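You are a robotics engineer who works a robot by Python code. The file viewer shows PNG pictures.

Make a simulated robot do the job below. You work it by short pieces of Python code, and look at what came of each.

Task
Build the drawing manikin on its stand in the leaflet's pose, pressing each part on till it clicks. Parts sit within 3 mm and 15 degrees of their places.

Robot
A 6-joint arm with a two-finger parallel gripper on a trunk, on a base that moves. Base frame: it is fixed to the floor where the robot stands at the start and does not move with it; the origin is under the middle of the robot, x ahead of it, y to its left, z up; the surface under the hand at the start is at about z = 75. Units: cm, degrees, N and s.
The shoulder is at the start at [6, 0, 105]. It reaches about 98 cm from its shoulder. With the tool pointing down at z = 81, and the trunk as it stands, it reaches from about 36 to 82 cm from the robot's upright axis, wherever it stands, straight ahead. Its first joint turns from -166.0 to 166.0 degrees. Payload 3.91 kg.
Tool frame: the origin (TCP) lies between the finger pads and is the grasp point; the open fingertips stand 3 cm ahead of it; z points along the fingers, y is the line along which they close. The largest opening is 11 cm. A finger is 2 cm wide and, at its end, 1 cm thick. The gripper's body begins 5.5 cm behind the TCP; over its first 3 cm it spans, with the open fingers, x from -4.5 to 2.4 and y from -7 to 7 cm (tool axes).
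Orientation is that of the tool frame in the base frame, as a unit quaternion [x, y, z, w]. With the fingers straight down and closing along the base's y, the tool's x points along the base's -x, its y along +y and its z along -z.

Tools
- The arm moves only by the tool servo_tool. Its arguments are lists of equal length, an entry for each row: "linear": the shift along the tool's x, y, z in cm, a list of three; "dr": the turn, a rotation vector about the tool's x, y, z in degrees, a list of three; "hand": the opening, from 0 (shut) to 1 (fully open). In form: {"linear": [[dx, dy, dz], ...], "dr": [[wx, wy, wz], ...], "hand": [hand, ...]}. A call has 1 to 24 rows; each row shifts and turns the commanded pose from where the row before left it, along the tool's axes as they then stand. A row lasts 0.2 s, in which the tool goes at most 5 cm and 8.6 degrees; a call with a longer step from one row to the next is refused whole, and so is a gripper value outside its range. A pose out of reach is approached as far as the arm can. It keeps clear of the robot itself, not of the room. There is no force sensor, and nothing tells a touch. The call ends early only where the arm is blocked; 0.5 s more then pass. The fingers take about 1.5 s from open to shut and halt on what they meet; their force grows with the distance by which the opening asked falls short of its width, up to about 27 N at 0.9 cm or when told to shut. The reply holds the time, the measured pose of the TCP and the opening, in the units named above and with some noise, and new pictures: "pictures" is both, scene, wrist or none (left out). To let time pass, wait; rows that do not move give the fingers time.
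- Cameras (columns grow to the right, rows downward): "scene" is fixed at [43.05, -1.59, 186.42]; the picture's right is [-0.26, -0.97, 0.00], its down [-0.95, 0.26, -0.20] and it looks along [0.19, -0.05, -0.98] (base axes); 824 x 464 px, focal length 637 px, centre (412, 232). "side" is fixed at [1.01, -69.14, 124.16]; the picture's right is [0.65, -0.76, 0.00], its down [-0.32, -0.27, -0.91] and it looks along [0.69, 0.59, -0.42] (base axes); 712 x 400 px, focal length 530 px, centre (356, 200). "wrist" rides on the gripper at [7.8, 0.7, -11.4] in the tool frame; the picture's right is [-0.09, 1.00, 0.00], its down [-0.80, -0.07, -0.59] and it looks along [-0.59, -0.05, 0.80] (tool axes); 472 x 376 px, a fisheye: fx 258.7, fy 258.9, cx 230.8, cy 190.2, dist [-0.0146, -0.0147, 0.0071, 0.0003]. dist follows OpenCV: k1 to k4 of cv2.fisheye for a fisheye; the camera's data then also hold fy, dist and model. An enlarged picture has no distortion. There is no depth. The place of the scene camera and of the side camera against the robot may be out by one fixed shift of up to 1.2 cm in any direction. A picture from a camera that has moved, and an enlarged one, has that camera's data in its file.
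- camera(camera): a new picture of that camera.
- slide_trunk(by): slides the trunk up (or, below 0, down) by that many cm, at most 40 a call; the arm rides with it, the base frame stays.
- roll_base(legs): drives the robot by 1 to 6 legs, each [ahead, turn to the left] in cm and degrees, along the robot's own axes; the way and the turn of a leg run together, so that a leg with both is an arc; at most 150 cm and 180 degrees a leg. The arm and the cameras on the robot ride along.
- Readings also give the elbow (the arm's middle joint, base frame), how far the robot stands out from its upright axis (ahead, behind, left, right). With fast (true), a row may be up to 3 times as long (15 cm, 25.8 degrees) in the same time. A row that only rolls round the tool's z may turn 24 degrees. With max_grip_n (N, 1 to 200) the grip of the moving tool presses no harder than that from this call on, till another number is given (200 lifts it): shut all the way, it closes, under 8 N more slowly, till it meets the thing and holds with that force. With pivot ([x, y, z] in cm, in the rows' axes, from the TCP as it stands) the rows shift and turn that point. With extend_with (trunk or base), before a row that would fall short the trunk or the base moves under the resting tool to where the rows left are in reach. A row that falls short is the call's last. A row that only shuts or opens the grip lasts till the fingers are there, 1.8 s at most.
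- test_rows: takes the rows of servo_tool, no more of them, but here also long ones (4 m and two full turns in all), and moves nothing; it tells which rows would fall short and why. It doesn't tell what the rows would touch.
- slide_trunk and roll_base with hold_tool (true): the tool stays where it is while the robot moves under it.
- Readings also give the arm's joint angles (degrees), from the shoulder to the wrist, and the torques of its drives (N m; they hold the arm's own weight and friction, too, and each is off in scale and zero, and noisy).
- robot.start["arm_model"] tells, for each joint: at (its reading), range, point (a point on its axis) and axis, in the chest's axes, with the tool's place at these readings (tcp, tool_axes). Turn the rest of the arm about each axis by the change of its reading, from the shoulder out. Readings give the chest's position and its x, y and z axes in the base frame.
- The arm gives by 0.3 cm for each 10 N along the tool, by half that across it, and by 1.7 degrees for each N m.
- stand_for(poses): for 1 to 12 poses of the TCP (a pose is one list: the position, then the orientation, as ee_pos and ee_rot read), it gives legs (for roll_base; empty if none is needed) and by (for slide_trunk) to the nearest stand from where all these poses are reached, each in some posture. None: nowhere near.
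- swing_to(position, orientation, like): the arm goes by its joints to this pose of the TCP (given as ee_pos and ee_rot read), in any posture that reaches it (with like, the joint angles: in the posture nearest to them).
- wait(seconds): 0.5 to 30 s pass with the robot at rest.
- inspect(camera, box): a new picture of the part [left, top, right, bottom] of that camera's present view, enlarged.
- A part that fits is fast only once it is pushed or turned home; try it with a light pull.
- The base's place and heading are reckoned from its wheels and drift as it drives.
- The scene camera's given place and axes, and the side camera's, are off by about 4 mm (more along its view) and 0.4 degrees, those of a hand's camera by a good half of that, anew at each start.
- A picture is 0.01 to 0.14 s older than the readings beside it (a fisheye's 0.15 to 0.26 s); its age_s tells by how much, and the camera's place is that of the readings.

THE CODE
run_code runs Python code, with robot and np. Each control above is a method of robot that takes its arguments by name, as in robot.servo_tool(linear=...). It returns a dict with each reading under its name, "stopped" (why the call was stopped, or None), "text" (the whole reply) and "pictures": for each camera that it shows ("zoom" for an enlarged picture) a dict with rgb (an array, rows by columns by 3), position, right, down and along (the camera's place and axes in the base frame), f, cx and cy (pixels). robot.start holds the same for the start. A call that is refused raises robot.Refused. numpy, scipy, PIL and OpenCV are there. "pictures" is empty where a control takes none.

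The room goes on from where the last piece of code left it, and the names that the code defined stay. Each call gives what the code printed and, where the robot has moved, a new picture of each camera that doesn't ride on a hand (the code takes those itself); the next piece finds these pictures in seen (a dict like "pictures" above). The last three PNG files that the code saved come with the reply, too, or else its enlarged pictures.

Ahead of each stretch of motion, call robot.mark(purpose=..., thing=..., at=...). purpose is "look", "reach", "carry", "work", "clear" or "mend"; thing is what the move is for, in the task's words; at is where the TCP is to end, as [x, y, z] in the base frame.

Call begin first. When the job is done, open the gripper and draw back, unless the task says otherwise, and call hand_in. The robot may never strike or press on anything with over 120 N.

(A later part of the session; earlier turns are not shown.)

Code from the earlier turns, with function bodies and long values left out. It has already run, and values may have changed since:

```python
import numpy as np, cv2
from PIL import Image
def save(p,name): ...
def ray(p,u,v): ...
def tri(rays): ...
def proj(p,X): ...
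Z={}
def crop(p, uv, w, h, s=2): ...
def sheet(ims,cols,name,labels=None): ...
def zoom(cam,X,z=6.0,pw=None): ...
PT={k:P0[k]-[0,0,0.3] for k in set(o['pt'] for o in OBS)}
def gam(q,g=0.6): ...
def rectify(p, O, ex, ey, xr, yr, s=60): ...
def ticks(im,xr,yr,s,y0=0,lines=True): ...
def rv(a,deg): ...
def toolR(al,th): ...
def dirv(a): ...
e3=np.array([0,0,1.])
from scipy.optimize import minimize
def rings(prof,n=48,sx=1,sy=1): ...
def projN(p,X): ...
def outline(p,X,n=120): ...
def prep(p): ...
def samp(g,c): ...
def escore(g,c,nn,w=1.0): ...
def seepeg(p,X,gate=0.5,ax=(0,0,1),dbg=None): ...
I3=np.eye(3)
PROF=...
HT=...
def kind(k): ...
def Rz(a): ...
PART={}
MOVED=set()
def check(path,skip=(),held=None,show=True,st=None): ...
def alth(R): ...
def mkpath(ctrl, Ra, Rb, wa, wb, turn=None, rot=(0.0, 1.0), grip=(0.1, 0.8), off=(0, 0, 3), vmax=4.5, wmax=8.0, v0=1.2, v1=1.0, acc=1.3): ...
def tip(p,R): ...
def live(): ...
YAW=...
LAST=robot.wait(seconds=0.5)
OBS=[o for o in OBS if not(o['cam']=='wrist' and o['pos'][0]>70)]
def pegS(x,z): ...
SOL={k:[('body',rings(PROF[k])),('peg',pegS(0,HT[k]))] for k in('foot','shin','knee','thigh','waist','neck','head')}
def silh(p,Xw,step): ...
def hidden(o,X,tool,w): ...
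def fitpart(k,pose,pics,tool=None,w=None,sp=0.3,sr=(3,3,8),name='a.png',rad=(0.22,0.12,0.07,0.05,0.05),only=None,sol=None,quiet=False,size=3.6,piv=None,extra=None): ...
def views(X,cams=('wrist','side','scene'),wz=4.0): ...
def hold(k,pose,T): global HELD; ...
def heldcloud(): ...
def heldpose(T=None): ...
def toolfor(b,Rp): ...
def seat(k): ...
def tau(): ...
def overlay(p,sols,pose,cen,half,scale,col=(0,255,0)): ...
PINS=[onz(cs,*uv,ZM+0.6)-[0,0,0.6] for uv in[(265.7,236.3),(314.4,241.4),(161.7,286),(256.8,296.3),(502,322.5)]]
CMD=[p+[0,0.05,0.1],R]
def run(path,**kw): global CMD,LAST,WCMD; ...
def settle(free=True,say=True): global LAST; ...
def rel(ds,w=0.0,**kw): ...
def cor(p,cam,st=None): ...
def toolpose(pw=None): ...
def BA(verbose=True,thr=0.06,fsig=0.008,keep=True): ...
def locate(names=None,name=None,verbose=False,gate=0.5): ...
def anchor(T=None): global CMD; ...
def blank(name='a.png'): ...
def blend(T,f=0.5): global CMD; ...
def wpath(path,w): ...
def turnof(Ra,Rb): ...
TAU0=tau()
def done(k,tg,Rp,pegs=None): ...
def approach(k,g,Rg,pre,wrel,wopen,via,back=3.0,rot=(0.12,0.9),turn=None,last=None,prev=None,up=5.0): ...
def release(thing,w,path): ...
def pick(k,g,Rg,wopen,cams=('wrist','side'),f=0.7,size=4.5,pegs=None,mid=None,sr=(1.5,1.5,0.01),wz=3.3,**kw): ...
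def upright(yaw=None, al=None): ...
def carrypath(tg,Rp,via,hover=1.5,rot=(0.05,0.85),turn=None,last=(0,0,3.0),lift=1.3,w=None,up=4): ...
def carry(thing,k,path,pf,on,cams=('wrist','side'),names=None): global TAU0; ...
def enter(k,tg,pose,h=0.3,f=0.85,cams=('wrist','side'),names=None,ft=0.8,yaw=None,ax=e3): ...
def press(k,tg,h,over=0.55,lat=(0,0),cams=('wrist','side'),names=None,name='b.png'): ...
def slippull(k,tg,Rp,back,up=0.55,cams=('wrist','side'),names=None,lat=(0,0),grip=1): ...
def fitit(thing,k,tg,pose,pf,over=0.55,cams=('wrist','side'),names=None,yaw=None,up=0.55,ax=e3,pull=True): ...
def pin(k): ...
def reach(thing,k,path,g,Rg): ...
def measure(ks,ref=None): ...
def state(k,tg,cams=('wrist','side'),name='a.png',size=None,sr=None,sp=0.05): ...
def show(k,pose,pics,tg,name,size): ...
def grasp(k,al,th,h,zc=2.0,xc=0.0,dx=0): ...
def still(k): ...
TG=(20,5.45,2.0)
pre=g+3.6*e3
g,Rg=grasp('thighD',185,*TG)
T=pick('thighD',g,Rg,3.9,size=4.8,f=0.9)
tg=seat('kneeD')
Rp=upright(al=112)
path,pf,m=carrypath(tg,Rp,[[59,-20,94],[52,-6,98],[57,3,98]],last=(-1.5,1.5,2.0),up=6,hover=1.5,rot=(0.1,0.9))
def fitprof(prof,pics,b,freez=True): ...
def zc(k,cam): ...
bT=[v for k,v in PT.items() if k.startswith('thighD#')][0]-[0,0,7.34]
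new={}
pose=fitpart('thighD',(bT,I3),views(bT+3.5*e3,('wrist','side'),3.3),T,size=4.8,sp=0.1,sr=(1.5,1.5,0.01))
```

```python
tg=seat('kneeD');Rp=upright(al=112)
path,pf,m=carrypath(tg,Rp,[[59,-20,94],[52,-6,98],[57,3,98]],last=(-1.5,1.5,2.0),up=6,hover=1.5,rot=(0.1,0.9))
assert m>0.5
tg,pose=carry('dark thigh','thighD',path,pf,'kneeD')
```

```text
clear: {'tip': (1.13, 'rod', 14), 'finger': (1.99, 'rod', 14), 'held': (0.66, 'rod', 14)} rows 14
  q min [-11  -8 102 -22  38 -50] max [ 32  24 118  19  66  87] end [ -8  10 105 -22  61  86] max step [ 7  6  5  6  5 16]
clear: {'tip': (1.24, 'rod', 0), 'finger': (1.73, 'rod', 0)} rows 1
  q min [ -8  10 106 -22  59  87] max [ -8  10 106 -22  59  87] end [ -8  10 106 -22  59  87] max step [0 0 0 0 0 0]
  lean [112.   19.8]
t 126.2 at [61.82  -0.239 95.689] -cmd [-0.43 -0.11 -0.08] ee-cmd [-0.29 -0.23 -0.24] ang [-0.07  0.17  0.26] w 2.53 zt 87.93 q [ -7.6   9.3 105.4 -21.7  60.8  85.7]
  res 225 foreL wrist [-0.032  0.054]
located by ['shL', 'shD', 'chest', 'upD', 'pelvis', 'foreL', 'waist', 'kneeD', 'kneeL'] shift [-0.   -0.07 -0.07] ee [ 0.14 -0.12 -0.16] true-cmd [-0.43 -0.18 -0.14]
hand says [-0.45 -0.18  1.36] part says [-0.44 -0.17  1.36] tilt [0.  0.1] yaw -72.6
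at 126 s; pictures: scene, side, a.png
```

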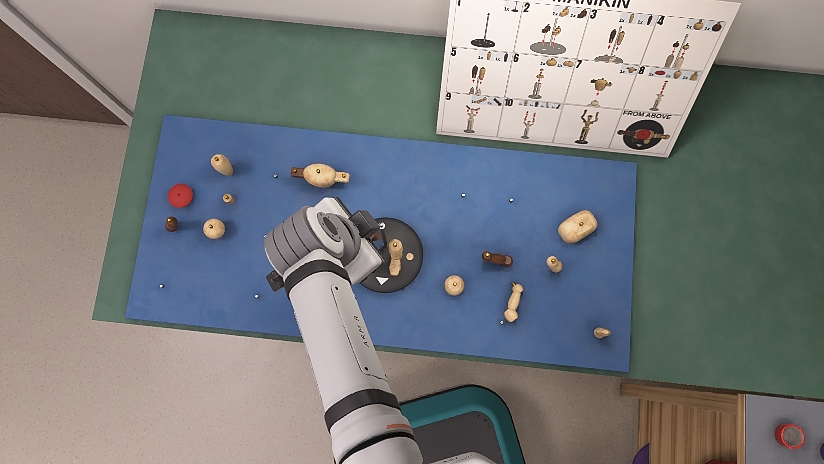

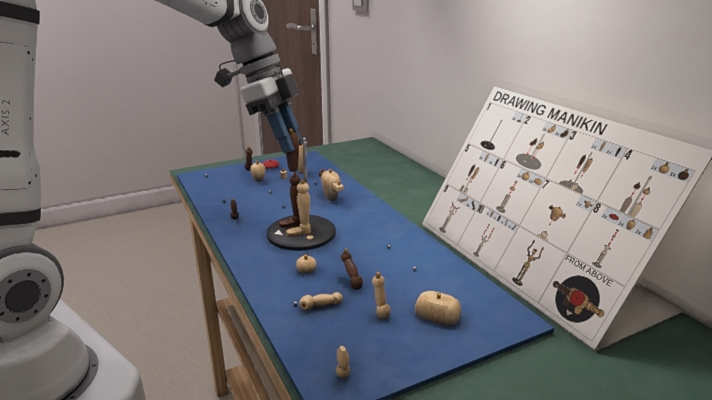

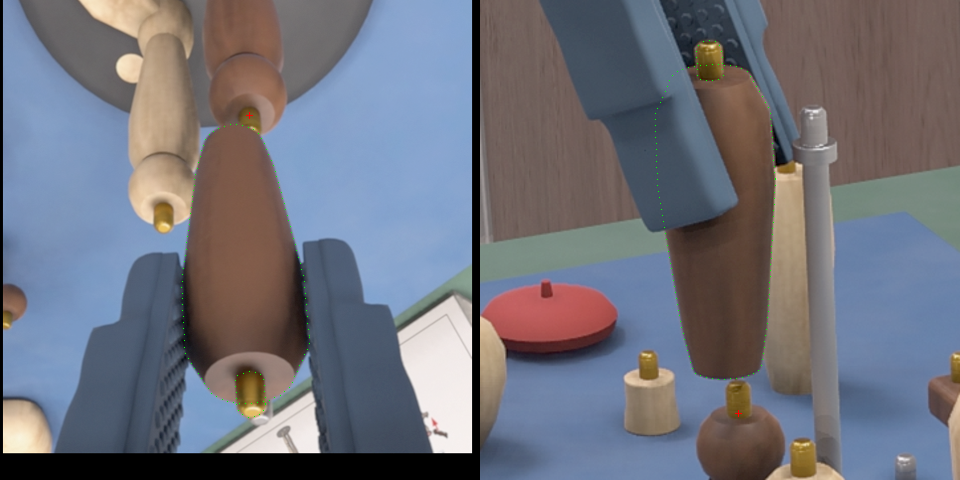

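```python
def trim(k,tg,pose,f=0.7,h=1.08,cams=('wrist','side'),names=None):
    global TAU0
    hold(k,pose,toolpose());d=tg+h*e3-pose[0];d[:2]*=f;rel([d/2,d/2]);T=settle();T=locate(names);TAU0=tau();return state(k,tg,cams)
pose=trim('thighD',tg,pose)
```

```text
in hand [ 1.74  -0.095  6.931]
t 127.3 at [62.137 -0.139 95.55 ] -cmd [-0.43 -0.13  0.06] ee-cmd [-0.25  0.05 -0.06] ang [-0.12  0.13  0.22] w 2.53 zt 87.93 q [ -7.8   9.8 104.9 -21.7  60.8  85.9]
located by ['shL', 'shD', 'chest', 'upD', 'pelvis', 'foreL', 'waist', 'kneeL'] shift [ 0.02  0.04 -0.06] ee [ 0.17  0.18 -0.12] true-cmd [-0.4  -0.1   0.01]
hand says [-0.1   0.03  1.23] part says [-0.1   0.03  1.24] tilt [-0.   0.1] yaw -72.7
at 127 s; pictures: scene, side, a.png
```

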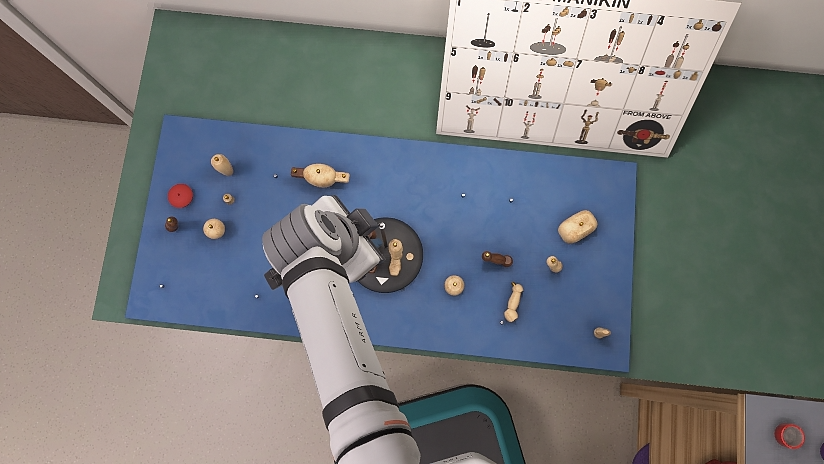

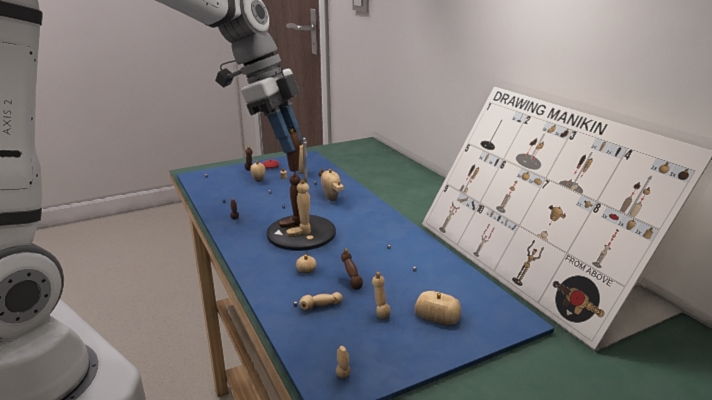

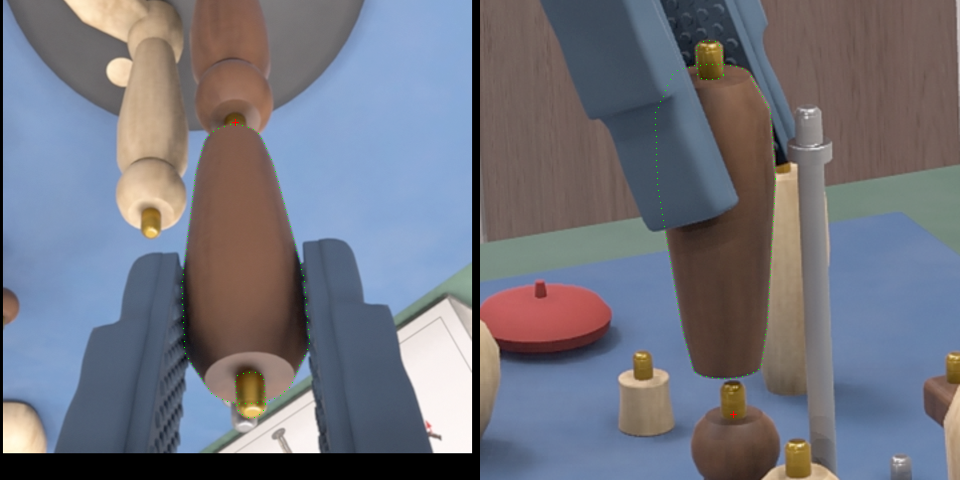

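```python
blend(toolpose(),0.95)
pose=fitit('dark thigh','thighD',tg,pose,pf)
```

```text
in hand [ 1.739 -0.093  6.928]
t 128.6 at [62.181 -0.165 94.58 ] -cmd [-0.09 -0.04  0.02] ee-cmd [ 0.1   0.02 -0.11] ang [-0.11  0.05 -0.02] w 2.53 zt 87.93 q [ -7.7  10.6 105.6 -22.   59.4  86.4]
  res 244 kneeL wrist [0.009 0.163]
located by ['shL', 'shD', 'chest', 'upD', 'pelvis', 'foreL', 'waist', 'kneeL'] shift [ 0.16  0.02 -0.12] ee [ 0.19  0.05 -0.13] true-cmd [ 0.08 -0.01 -0.1 ]
F [-0.   0.1 -0.5]
hand says [ 0.07 -0.02  0.2 ] part says [0.07 0.   0.19] tilt [ 0.1 -0.1] yaw -72.7
t 129.9 at [62.346 -0.128 94.343] -cmd [0.08 0.   0.53] ee-cmd [0.26 0.16 0.39] ang [-0.14  0.43 -0.14] w 2.53 zt 87.94 q [ -7.8  11.1 105.4 -22.2  59.6  86.6]
  res 244 kneeL wrist [0.01  0.167]
  res 249 pelvis wrist [0.037 0.052]
  res 250 foreL wrist [0.01  0.064]
located by ['shL', 'shD', 'chest', 'upD', 'pelvis', 'foreL', 'waist', 'kneeL'] shift [ 0.1   0.04 -0.05] ee [ 0.18  0.16 -0.14] true-cmd [0.18 0.04 0.48]
pressed F [-5.7 -0.5  8.8]
hand says [0.13 0.03 0.03] part says [0.11 0.06 0.05] tilt [0.5 0. ] yaw -72.8
t 132.4 at [62.382 -0.065 94.815] -cmd [0.16 0.06 0.  ] ee-cmd [ 0.35  0.22 -0.05] ang [-0.1  -0.03 -0.18] w 2.68 zt 87.93 q [ -7.9  10.6 105.2 -22.   59.9  86.6]
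  res 249 pelvis wrist [0.036 0.06 ]
  res 250 foreL wrist [0.012 0.064]
located by ['shL', 'shD', 'chest', 'upD', 'pelvis', 'foreL', 'waist', 'kneeL'] shift [ 0.04  0.04 -0.06] ee [ 0.19  0.15 -0.06] true-cmd [ 0.2   0.11 -0.06]
pull F [-2.  -1.2 -0.7] hand says [0.17 0.1  0.5 ]
part says [0.09 0.07 0.01] tilt [0.9 0.4] yaw -72.8
at 132 s; pictures: scene, side, b.png, a.png
```

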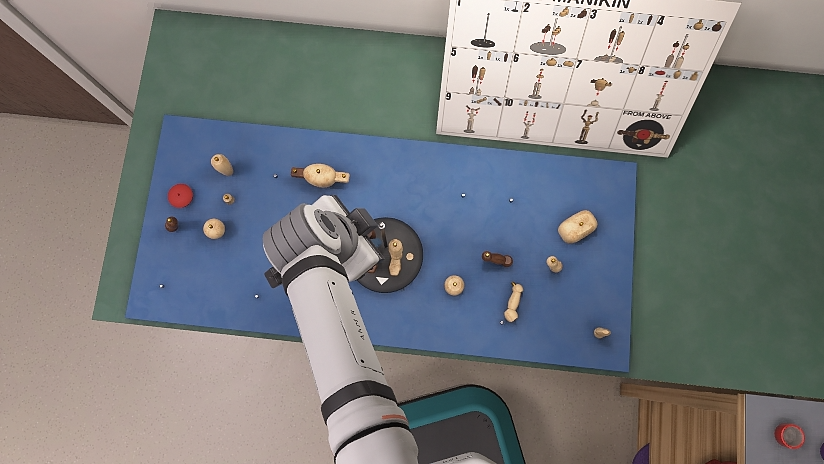

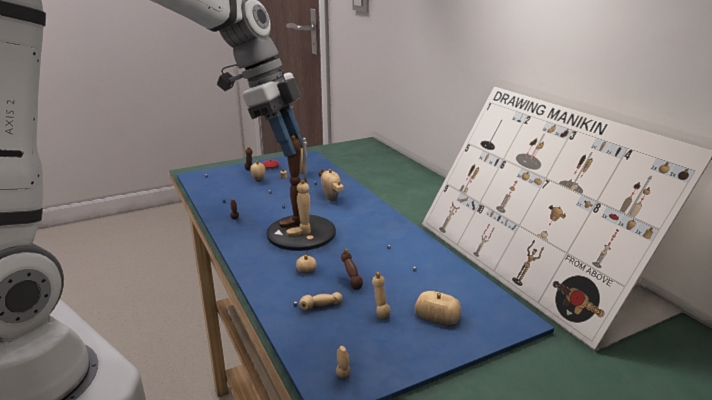

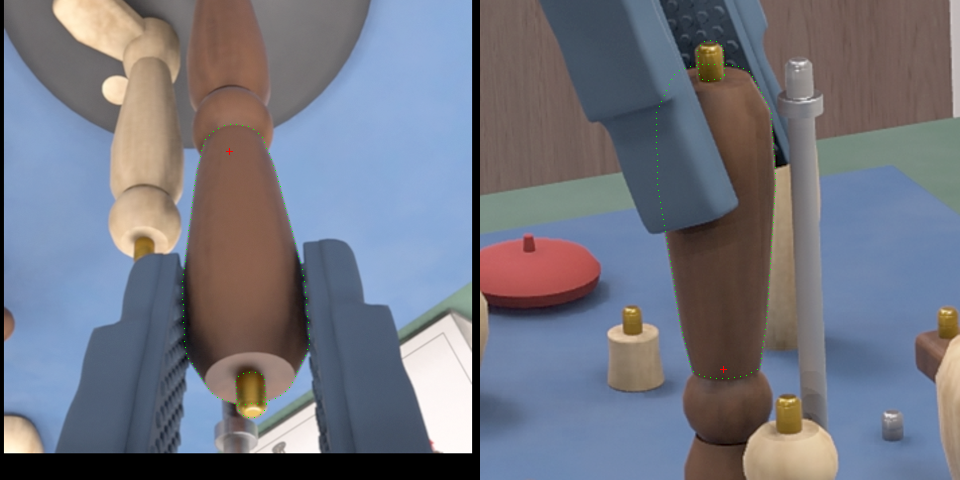

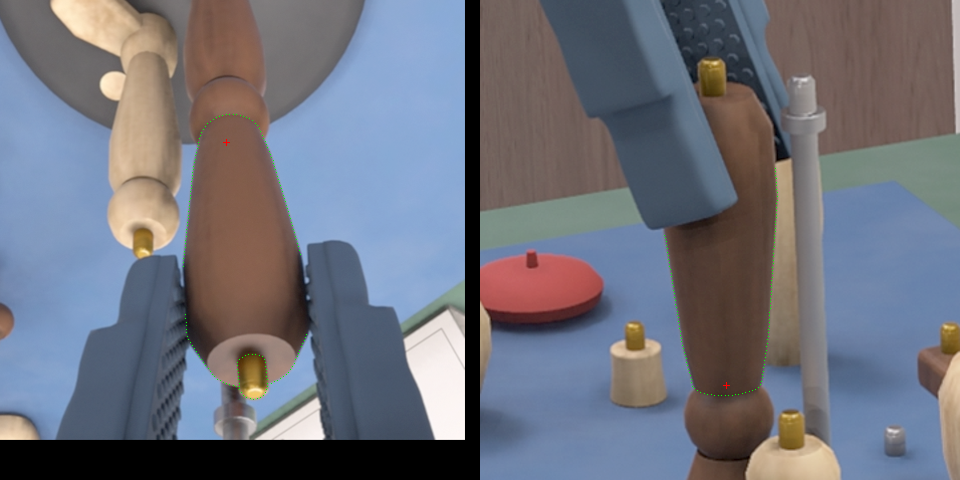

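```python
done('thighD',tg,Rz(0))
OBS=[o for i,o in enumerate(OBS) if not(o['pt']=='kneeL' and o['cam']=='wrist')]
blend(toolpose(),0.6)
g,Rg=grasp('thighL',165,*TG);pre=g+3.6*e3
path=approach('thighL',g,Rg,pre,3.4,3.9,[[68,12,97]],prev='thighD',back=3.5,up=6)
release('dark thigh',3.4,path);T=reach('light thigh','thighL',path,g,Rg);measure(['thighD','kneeL'])
assert still('thighL')
PINS.append(pin('thighL'));g,Rg=grasp('thighL',165,*TG);T=pick('thighL',g,Rg,3.9,size=4.8,f=0.9)
tg=seat('kneeL');Rp=upright(al=226)
path,pf,m=carrypath(tg,Rp,[[78,10,96],[70,-8,99],[62,-11,98]],last=(-1.0,-2.0,2.0),up=7,hover=1.5,rot=(0.1,0.9))
```

```text
clear: {'tip': (1.37, 'thighL', 12), 'finger': (1.96, 'rod', 0)} rows 12
  q min [-20  10  65 -22  55  40] max [ -8  43 105 -13  67  88] end [-20  43  66 -14  55  41] max step [3 5 5 2 3 8]
  from thighD {'tip': 0.11, 'finger': 0.77}
clear: {'tip': (0.63, 'thighL', 3), 'finger': (0.93, 'thighL', 3)} rows 3
  q min [-20  43  66 -15  51  41] max [-20  45  68 -14  55  42] end [-20  45  68 -15  51  42] max step [0 1 1 0 2 1]
t 136.2 at [83.305 20.623 87.019] -cmd [0.04 0.01 0.18] ee-cmd [0.15 0.07 0.12] ang [ 0.18  0.06 -0.26] w 3.86 zt 87.93 q [-19.7  43.6  65.  -13.4  55.6  41.1]
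located by ['shL', 'shD', 'chest', 'neck'] shift [ 0.03  0.1  -0.03] ee [ 0.11  0.06 -0.06] true-cmd [0.07 0.11 0.15]
thighD views 2 from stand [-0.01  0.04 16.85]
kneeL views 4 from stand [-0.    0.04  9.83]
wrist sees thighL [-0.02  0.03]
t 138.4 at [83.336 20.541 83.106] -cmd [ 0.06 -0.06 -0.13] ee-cmd [ 0.17  0.01 -0.16] ang [0.09 0.11 0.34] w 2.5 zt 87.93 q [-19.6  45.3  67.8 -14.   51.1  41.6]
located by ['shD', 'chest', 'foreD', 'neck'] shift [0.04 0.08 0.06] ee [ 0.1   0.07 -0.03] true-cmd [ 0.11  0.02 -0.07]
thighL fit base [83.92  20.456 75.912] shift [-0.013  0.035  0.004] turn [-0.3  0.6 -0. ] tilt [0.6 0.3] yaw -0.0 sd [0.03 0.01 0.03] [0.2 0.4 0. ] med|e| 0.006
in hand [ 1.936 -0.025  7.017]
clear: {'tip': (0.81, 'rod', 14), 'finger': (1.8, 'rod', 14), 'held': (0.7, 'rod', 14)} rows 14
  q min [-20   6  66 -14  53 -72] max [ 19  44 109  21  66  42] end [ 14   6 109  21  57 -70] max step [ 5  5  7  5  4 14]
clear: {'tip': (0.96, 'rod', 0), 'finger': (1.48, 'rod', 0)} rows 1
  q min [ 14   7 110  22  55 -71] max [ 14   7 110  22  55 -71] end [ 14   7 110  22  55 -71] max step [0 0 0 0 0 0]
  lean [226.   20.4]
at 138 s; pictures: scene, side, a.png
```

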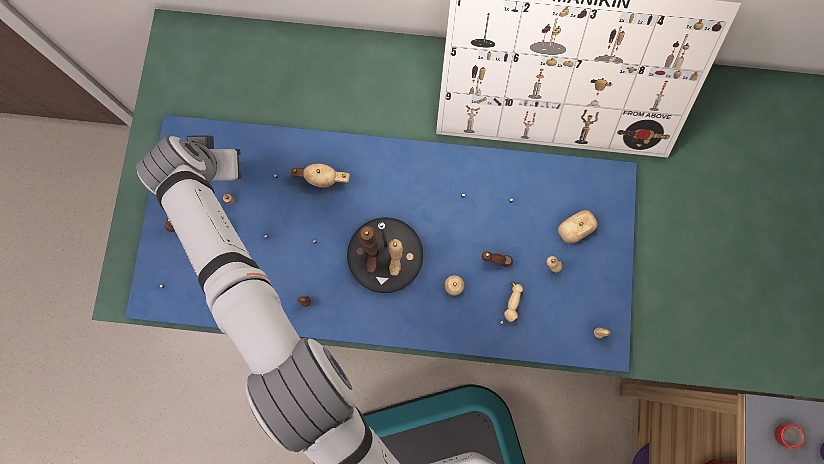

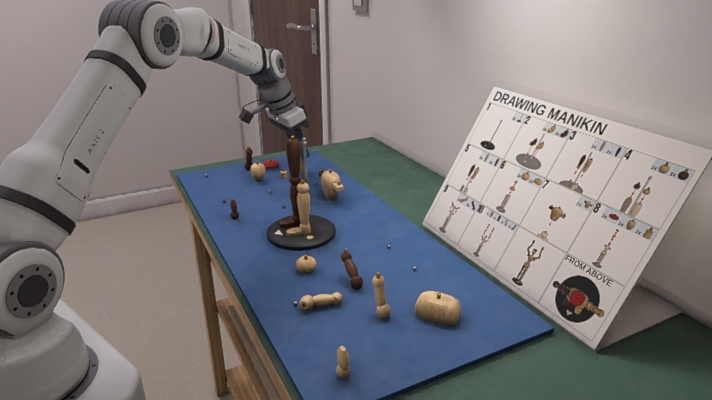

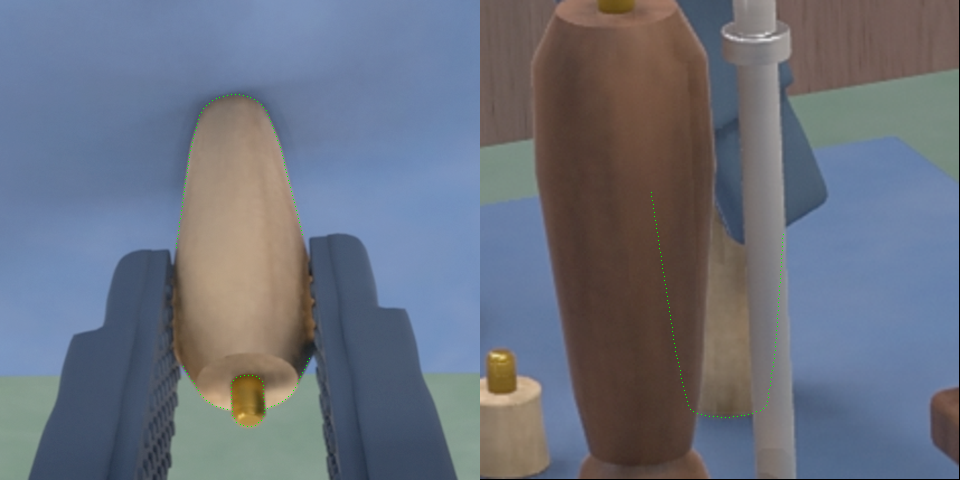

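```python
CMD[0]=CMD[0]+0.5*(T[0]-CMD[0])
path,pf,m=carrypath(tg,Rp,[[78,10,96],[70,-8,99],[62,-11,98]],last=(-1.0,-2.0,2.0),up=7,hover=1.5,rot=(0.1,0.9))
tg,pose=carry('light thigh','thighL',path,pf,'kneeL',names=[n for n in live() if n not in('kneeL','kneeD','footL','footD','shinL','shinD')])
```

```text
clear: {'tip': (0.81, 'rod', 14), 'finger': (1.8, 'rod', 14), 'held': (0.7, 'rod', 14)} rows 14
  q min [-20   6  66 -14  53 -72] max [ 19  44 109  21  66  42] end [ 14   6 109  21  57 -70] max step [ 5  5  7  5  4 14]
clear: {'tip': (0.96, 'rod', 0), 'finger': (1.48, 'rod', 0)} rows 1
  q min [ 14   7 110  22  55 -71] max [ 14   7 110  22  55 -71] end [ 14   7 110  22  55 -71] max step [0 0 0 0 0 0]
  lean [226.   20.4]
t 142.4 at [60.644 -4.862 95.891] -cmd [-0.09  0.1  -0.  ] ee-cmd [ 0.    0.01 -0.14] ang [ 0.06 -0.11  0.07] w 2.5 zt 87.93 q [ 13.7   6.4 108.9  21.6  56.6 -70.3]
located by ['shL', 'shD', 'head'] shift [ 0.04 -0.03 -0.05] ee [ 0.1  -0.09 -0.14] true-cmd [-0.05  0.06 -0.05]
hand says [-0.04  0.07  1.45] part says [-0.04  0.06  1.45] tilt [0. 0.] yaw 60.7
at 142 s; pictures: scene, side, a.png
```

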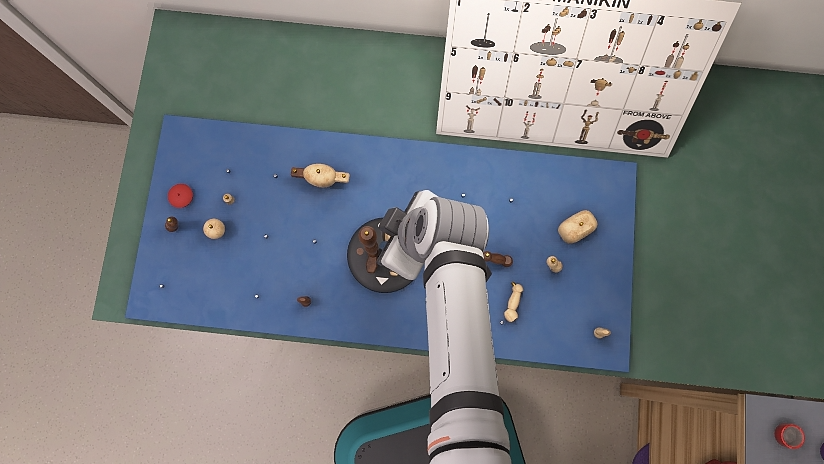

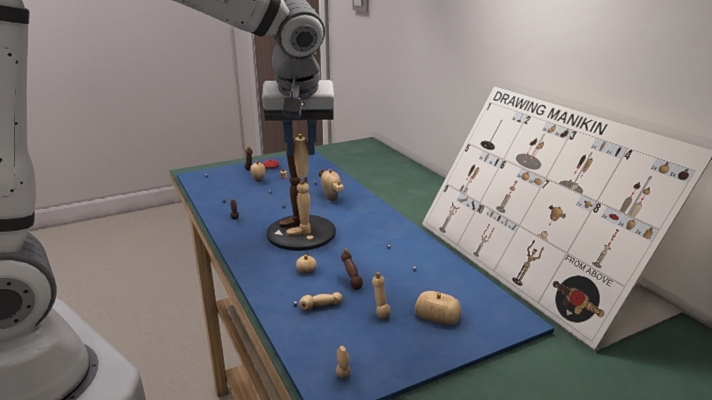

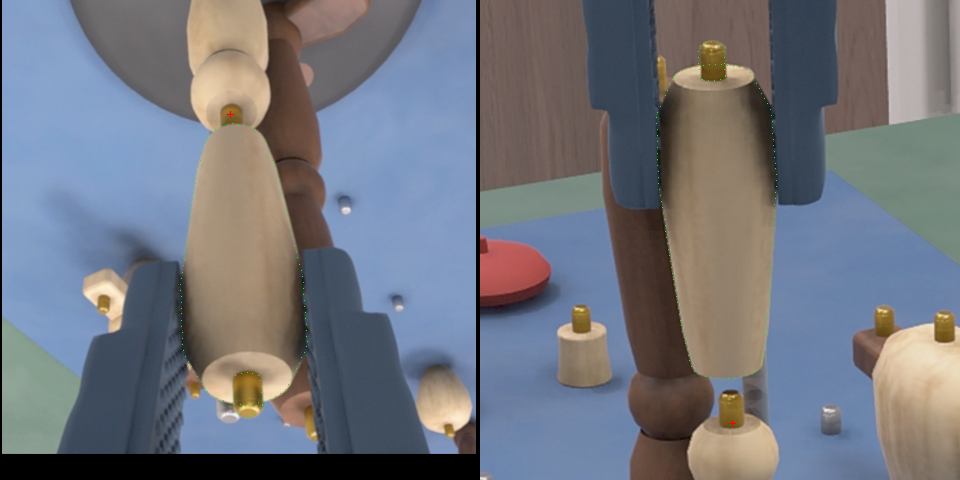

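```python
def table(): return [n for n in live() if n in('pegL','pegD') or (n in('shL','shD') and 'chest' not in MOVED) or (n in PART and n not in MOVED)]
pose=fitit('light thigh','thighL',tg,pose,pf,names=[n for n in table() if n not in('shD','pegL','pegD')])
```

```text
in hand [ 1.947 -0.027  7.007]
t 144.0 at [60.875 -4.998 94.863] -cmd [0.1  0.02 0.13] ee-cmd [ 0.22  0.04 -0.1 ] ang [0.31 0.22 0.04] w 2.5 zt 87.93 q [ 13.8   7.3 109.6  22.1  55.3 -71.1]
located by ['shL', 'head'] shift [ 0.02 -0.04 -0.2 ] ee [ 0.12  0.02 -0.22] true-cmd [ 0.12 -0.02 -0.08]
F [-2.   1.3  0.2]
hand says [ 0.12 -0.04  0.28] part says [ 0.08 -0.06  0.3 ] tilt [ 0.5 -0.2] yaw 60.7
t 145.3 at [60.869 -4.936 94.411] -cmd [0.12 0.08 0.52] ee-cmd [ 0.14 -0.12  0.34] ang [ 0.42 -0.15  0.01] w 2.5 zt 87.94 q [ 13.9   7.5 110.1  22.6  54.6 -71.7]
located by ['shL', 'head'] shift [-0.   -0.07 -0.07] ee [ 0.02 -0.2  -0.18] true-cmd [0.12 0.01 0.46]
pressed F [-2.6  1.7 10.2]
hand says [ 0.14  0.01 -0.03] part says [ 0.03 -0.05 -0.01] tilt [1.  0.2] yaw 60.7
t 147.7 at [60.803 -5.026 94.696] -cmd [ 0.07 -0.01 -0.19] ee-cmd [ 0.21 -0.18 -0.33] ang [-0.06 -0.14  0.13] w 2.61 zt 87.93 q [ 13.8   7.1 109.9  21.9  54.9 -71.3]
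located by ['shL', 'head'] shift [ 0.02 -0.03 -0.05] ee [ 0.14 -0.17 -0.14] true-cmd [ 0.09 -0.04 -0.24]
pull F [-0.3  0.9 -0.8] hand says [ 0.1  -0.11  0.26]
part says [-0.01 -0.08  0.02] tilt [ 0.9 -0.3] yaw 60.7
at 148 s; pictures: scene, side, b.png, a.png
```

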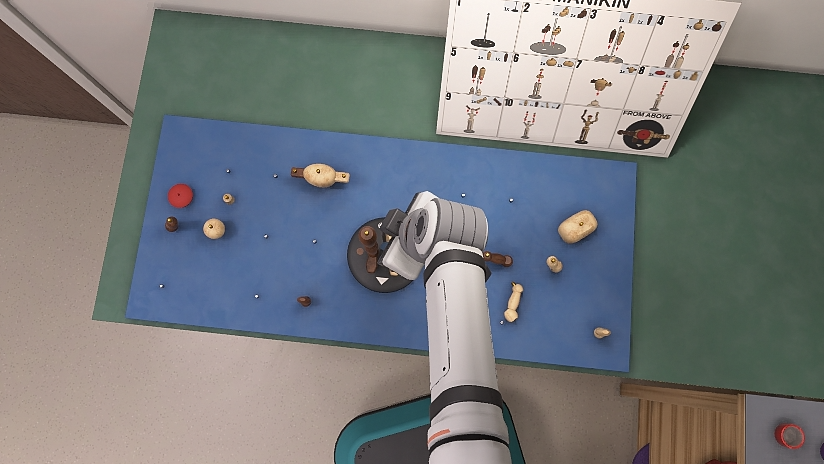

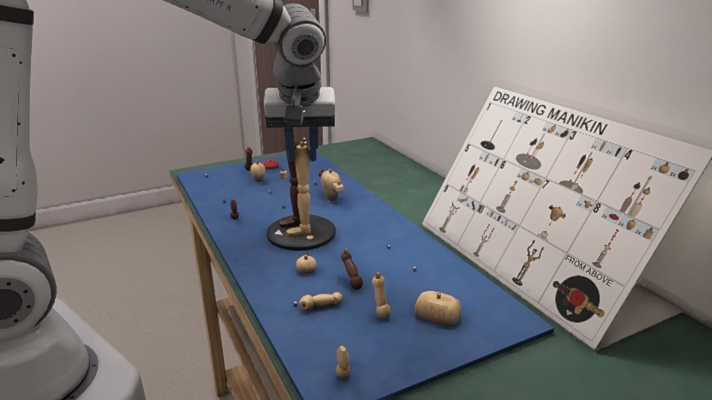

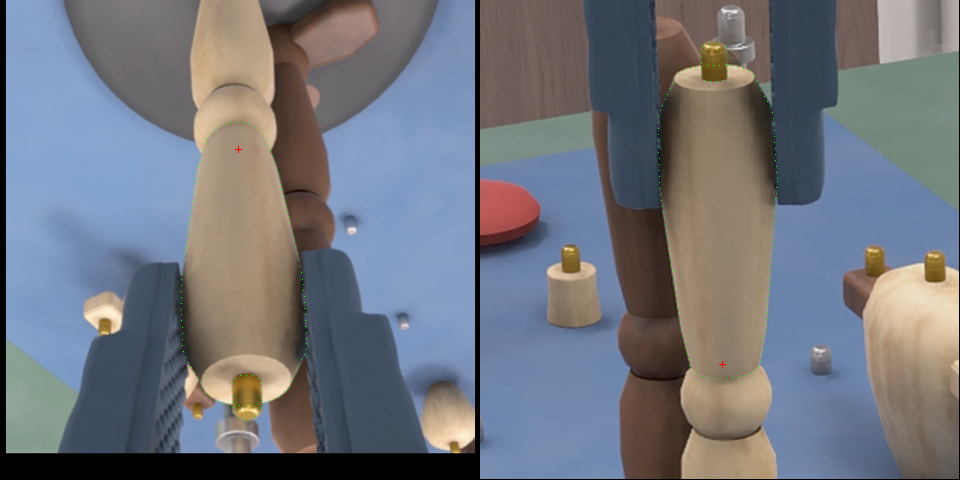

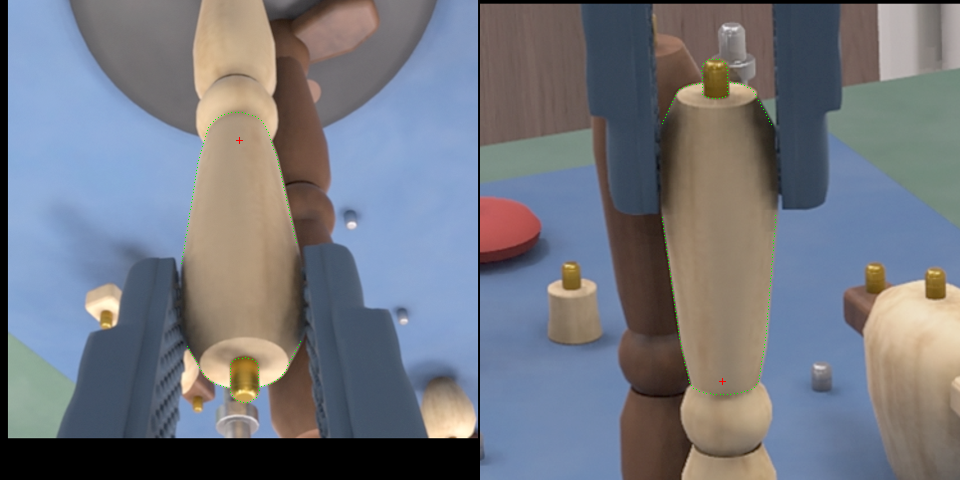

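```python
done('thighL',tg,Rz(0))
PG=(15,1.2,2.35)
g,Rg=grasp('pelvis',YAW['pelvis']+180,*PG);pre=g+4.0*e3
path=approach('pelvis',g,Rg,pre,3.3,5.7,[[57,-15,98],[57,-30,95]],prev='thighL',back=3.5,up=6,rot=(0.15,0.95))
```

```text
clear: {'tip': (1.08, 'thighD', 0), 'finger': (1.8, 'rod', 0)} rows 20
  q min [ 14   2 101 -14  42 -75] max [ 36  25 110  22  64  47] end [ 36  25 103 -14  42  47] max step [5 3 1 3 3 9]
  from thighL {'tip': 0.23, 'finger': 0.76}
clear: {'tip': (0.31, 'mat', 3), 'finger': (1.02, 'pelvis', 3), 'body': (4.06, 'foreL', 3)} rows 3
  q min [ 36  25 103 -16  36  47] max [ 36  28 105 -14  42  50] end [ 36  28 105 -16  36  50] max step [0 1 1 1 2 1]
at 148 s; pictures: none, as the robot has not moved
```

```python
release('light thigh',3.3,path);T=reach('pelvis','pelvis',path,g,Rg);measure(['thighL','thighD'])
assert still('pelvis')
g,Rg=grasp('pelvis',YAW['pelvis']+180,*PG);bP=PART['pelvis'];T=pick('pelvis',g,Rg,5.7,size=4.6,f=0.9,sr=(1,1,3))
```

```text
t 153.3 at [ 57.393 -36.021  83.06 ] -cmd [-0.08 -0.41 -0.34] ee-cmd [ 0.12 -0.3  -0.37] ang [-0.09  0.1   0.33] w 5.66 zt 87.93 q [ 36.1  25.5 102.2 -13.9  41.1  47.1]
located by ['foreL'] shift [ 0.11 -0.01  0.  ] ee [ 0.2   0.11 -0.03] true-cmd [ 0.03 -0.42 -0.33]
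thighL views 2 from stand [-0.01  0.05 16.84]
thighD views 4 from stand [-0.01  0.05 16.83]
wrist sees pelvis [-0.03  0.09]
t 155.7 at [ 57.329 -35.485  79.496] -cmd [-0.14  0.12  0.08] ee-cmd [0.05 0.14 0.1 ] ang [-0.06  0.11 -0.13] w 3.87 zt 87.93 q [ 35.7  28.  104.6 -15.8  36.6  50.2]
located by ['foreL'] shift [ 0.13 -0.07  0.04] ee [0.19 0.03 0.01] true-cmd [-0.01  0.05  0.12]
pelvis fit base [ 57.692 -36.299  75.907] shift [ 0.058 -0.114 -0.035] turn [ 1.2  0.3 -0.7] tilt [ 0.3 -1.2] yaw -74.6 sd [0.01 0.01 0.02] [0.4 0.5 0.4] med|e| 0.021
in hand [0.184 0.027 3.707]
at 156 s; pictures: scene, side, a.png
```

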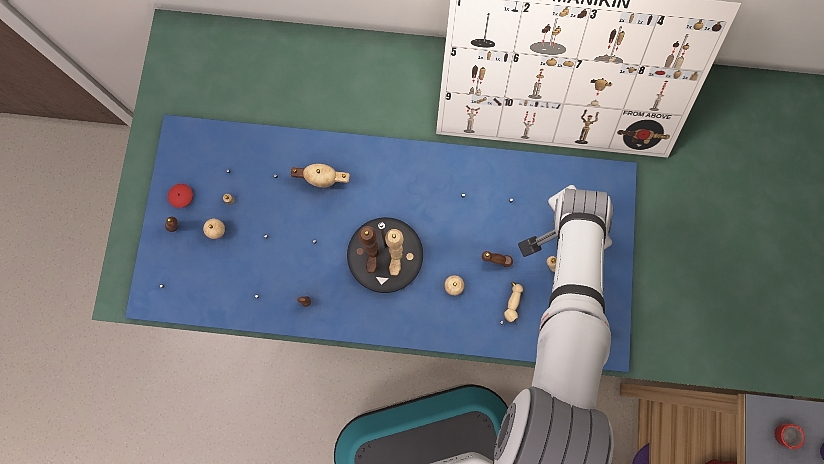

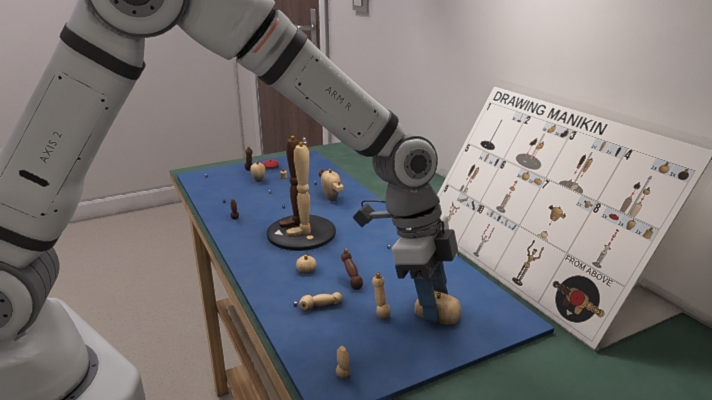

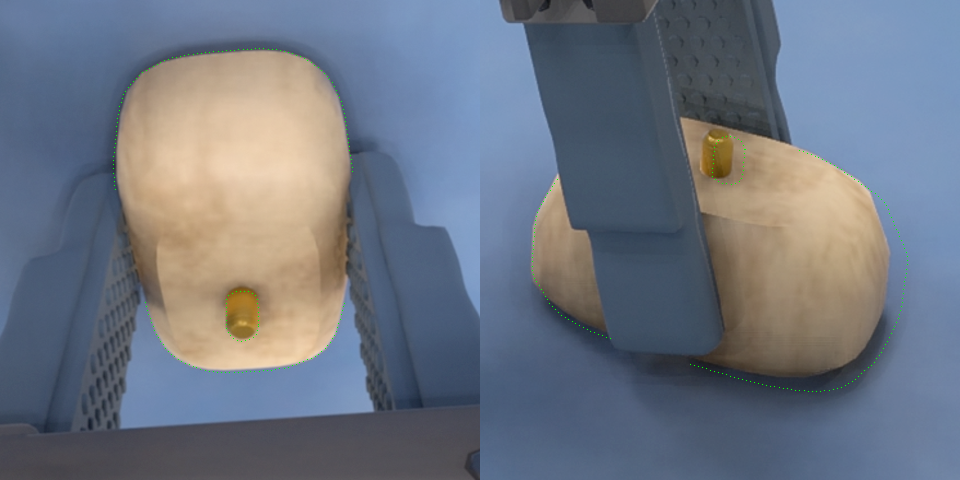

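```python
pics=views(bP[0]+1.5*e3,('wrist','side'),3.3);ps=[]
for p_ in pics:
    r=seepeg(p_,bP[0]+3.34*e3,gate=0.8);ps.append(ray(p_,*r[0]))
pg,e_=tri(ps);print(pg-(bP[0]+3.34*e3),e_)
pose=fitpart('pelvis',(pg-3.34*e3,bP[1]),pics,T,size=4.6,sp=0.2,sr=(3,3,3));hold('pelvis',pose,T);print(LAST['gripper_width'],tau())
```

```text
[0.017 0.022 0.053] [np.float64(0.015786204636745328), np.float64(0.015786204636739617)]
pelvis fit base [ 57.705 -36.27   75.924] shift [ 0.054 -0.107 -0.072] turn [ 2.1  0.1 -1. ] tilt [ 0.1 -2.1] yaw -74.9 sd [0.01 0.01 0.02] [0.5 0.5 0.4] med|e| 0.015
in hand [0.203 0.047 3.685]
3.87 [ -0.95 -14.78  -5.24  -0.05  -0.15   0.07]
at 156 s; pictures: a.png
```

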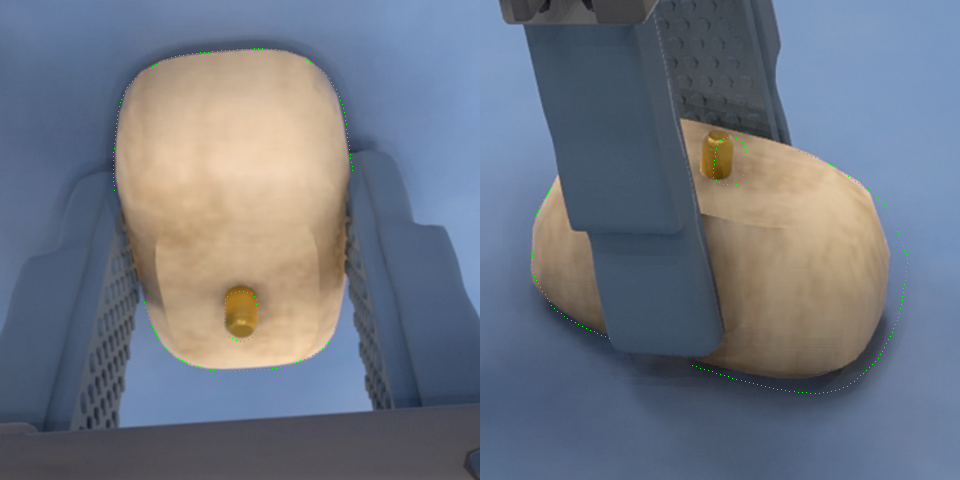

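```python
def supAB(zs,As,Bs,e,n=64):
    t=np.linspace(0,2*np.pi,n,endpoint=False);x=np.sign(np.cos(t))*np.abs(np.cos(t))**(2/e);y=np.sign(np.sin(t))*np.abs(np.sin(t))**(2/e)
    return np.concatenate([np.c_[a*x,b*y,np.full(n,z)] for z,a,b in zip(zs,As,Bs)])
def fitshape(mk,v0,sig,obs,rads=(0.3,0.2,0.1,0.06,0.05)):
    # obs: (picture, pose, tool or None)
    v=np.array(v0,float);sig=np.array(sig,float)
    for rr in rads:
        Js=[];es=[];ws=[];X0=mk(v);dX=[(mk(v+1e-4*e_)-X0)/1e-4 for e_ in np.eye(len(v))]
        for p,(b,R),tool in obs:
            Xw=X0@R.T+b;uv=projN(p,Xw);i=cv2.convexHull(uv.astype(np.float32),returnPoints=False)[:,0];i=np.r_[i,i[:1]];s=p['f']/((b-p['position'])@p['along'])
            L=np.r_[0,np.cumsum(np.linalg.norm(np.diff(uv[i],axis=0),axis=1))];t_=np.arange(0,L[-1],0.08*s);itp=lambda A:np.stack([np.interp(t_,L,A[i,j]) for j in range(3)],1)
            X,c,nn,h=silh(p,Xw,0.08*s);g=prep(p);t=np.arange(-rr*s-1,rr*s+1.01,0.25)
            A=samp(g,(c[:,None]+(t+1)[None,:,None]*nn[:,None]).reshape(-1,2))-samp(g,(c[:,None]+(t-1)[None,:,None]*nn[:,None]).reshape(-1,2))
            M=np.linalg.norm(A,axis=1).reshape(len(c),-1);j=(M*np.exp(-0.5*(t/(rr*s*1.5))**2)).argmax(1);m=M[np.arange(len(c)),j];good=(j>0)&(j<len(t)-1)&(m>0.04)&~hidden(p['position'],X,tool,LAST['gripper_width'])
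            q=X-p['position'];z=q@p['along'];Ju=(np.outer(nn[:,0],p['right'])+np.outer(nn[:,1],p['down'])-np.outer(((q@p['right'])*nn[:,0]+(q@p['down'])*nn[:,1])/z,p['along']))
            Js.append(np.stack([(itp(d@R.T)*Ju).sum(1) for d in dX],1)[good]);es.append((t[j]/s)[good]);ws.append(np.minimum(m/0.12,1)[good])
        J=np.concatenate(Js);e=np.concatenate(es);wt=np.concatenate(ws);x=np.zeros(len(v));P=np.diag(1/sig**2)
        for it in range(6):
            r=e-J@x;ww=wt/(1+(r/max(0.02,rr/3))**2)/0.07**2;x=np.linalg.solve((J.T*ww)@J+P,(J.T*ww)@e-P@(v-v0))
        v=v+x
    print('shape',v.round(2),'med',np.median(np.abs(r)).round(3));return v
zs=[0,0.4,1.0,1.6,2.3,3.0];mk=lambda v:supAB(zs,v[:6],v[6:12],v[12])
v=fitshape(mk,[3.1,3.35,3.45,3.35,3.0,2.2,1.9,2.05,2.13,2.1,1.85,1.4,3.2],[0.2]*12+[0.5],[(zc('pelvis','scene'),bP,None),(zc('pelvis','side'),bP,None),(pics[0],(pg-3.34*e3,bP[1]),T),(pics[1],(pg-3.34*e3,bP[1]),T)])
SOL['pelvis']=[('body',mk(v)),('peg',pegS(0,3))]
pose=fitpart('pelvis',(pg-3.34*e3,bP[1]),pics,T,size=4.6,sp=0.05,sr=(1,1,2),rad=(0.1,0.07,0.05,0.05));hold('pelvis',pose,T)
sheet([overlay(zc('pelvis',c),SOL['pelvis'],bP,bP[0]+1.5*e3,4.3,600) for c in('scene','side')],2,'b.png')
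```

```text
shape [2.96 3.31 3.33 3.22 2.97 2.22 1.88 2.09 2.1  2.11 1.94 1.4  3.39] med 0.013
pelvis fit base [ 57.658 -36.146  76.008] shift [0.006 0.017 0.012] turn [ 0.4 -0.  -0.8] tilt [-0.  -0.4] yaw -74.7 sd [0.01 0.01 0.01] [0.4 0.4 0.4] med|e| 0.011
in hand [0.309 0.036 3.569]
at 156 s; pictures: a.png, b.png
```

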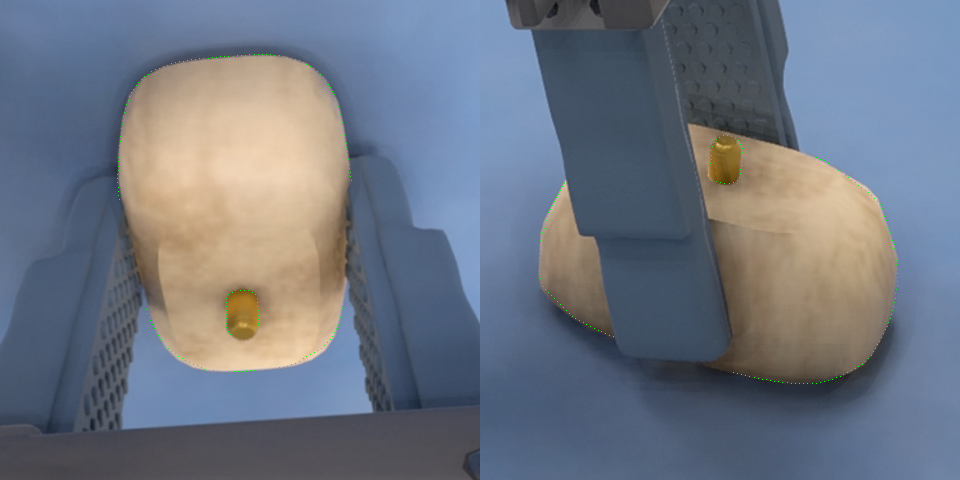

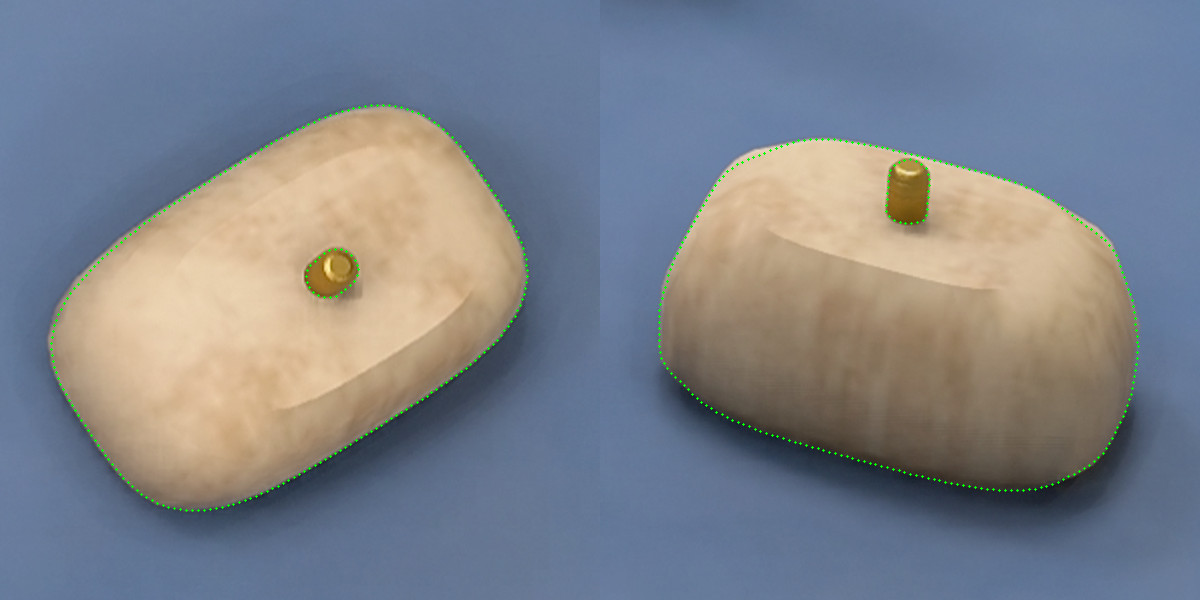

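```python
CMD[0]=CMD[0]+0.5*(T[0]-CMD[0])
Rp=rv(dirv(44+90),32)@Rz(-74.7-16);bl=np.array([56.5,-15,101.5])
ph,Rh=toolfor(bl,Rp);t1=tip(ph,Rh);t0=tip(*CMD)+1.3*e3;print(alth(Rh))
path=[(CMD[0],CMD[1],0.)]+mkpath([t0,t0+9*e3,t1+[0,-10,-3],t1],CMD[1],Rh,0,0,rot=(0.2,1.0),v0=1.8)
bb=check(wpath(path,3.9)[1:],held=heldcloud())
assert min(v[0] for v in bb.values())>0.9
robot.mark(purpose='look',thing='pelvis',at=ph.round(2).tolist())
run(path);T=settle();T=locate(table());hp=heldpose(T)
pz=zoom('side',hp[0]);q=crop(pz,proj(pz,hp[0]),420,300,3);save(gam(q,0.6),'a.png')
im=rectify(gam(pz,0.6),hp[0],hp[1][:,0],hp[1][:,1],(-4,4),(-3,3),100);Image.fromarray(ticks(im,(-4,4),(-3,3),100)).save('b.png')
```

```text
(np.float64(85.16996438913228), np.float64(41.21320550385316))
clear: {'tip': (1.69, 'mat', 0), 'finger': (3.99, 'mat', 0), 'body': (4.75, 'foreL', 0), 'held': (1.29, 'mat', 0)} rows 10
  q min [  1  14  90 -38  38  48] max [ 36  27 104 -13  98  89] end [  1  16  90 -38  98  89] max step [6 4 2 7 9 9]
t 158.8 at [ 57.843 -13.126 104.858] -cmd [ 0.07 -0.03  0.6 ] ee-cmd [0.19 0.08 0.44] ang [ 0.28 -0.23 -0.07] w 3.87 zt 87.93 q [  1.   15.8  89.1 -37.4  98.2  88.3]
located by ['upD', 'foreL'] shift [ 0.06  0.05 -0.07] ee [ 0.13  0.11 -0.17] true-cmd [0.13 0.03 0.53]
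at 159 s; pictures: scene, side, a.png, b.png
```

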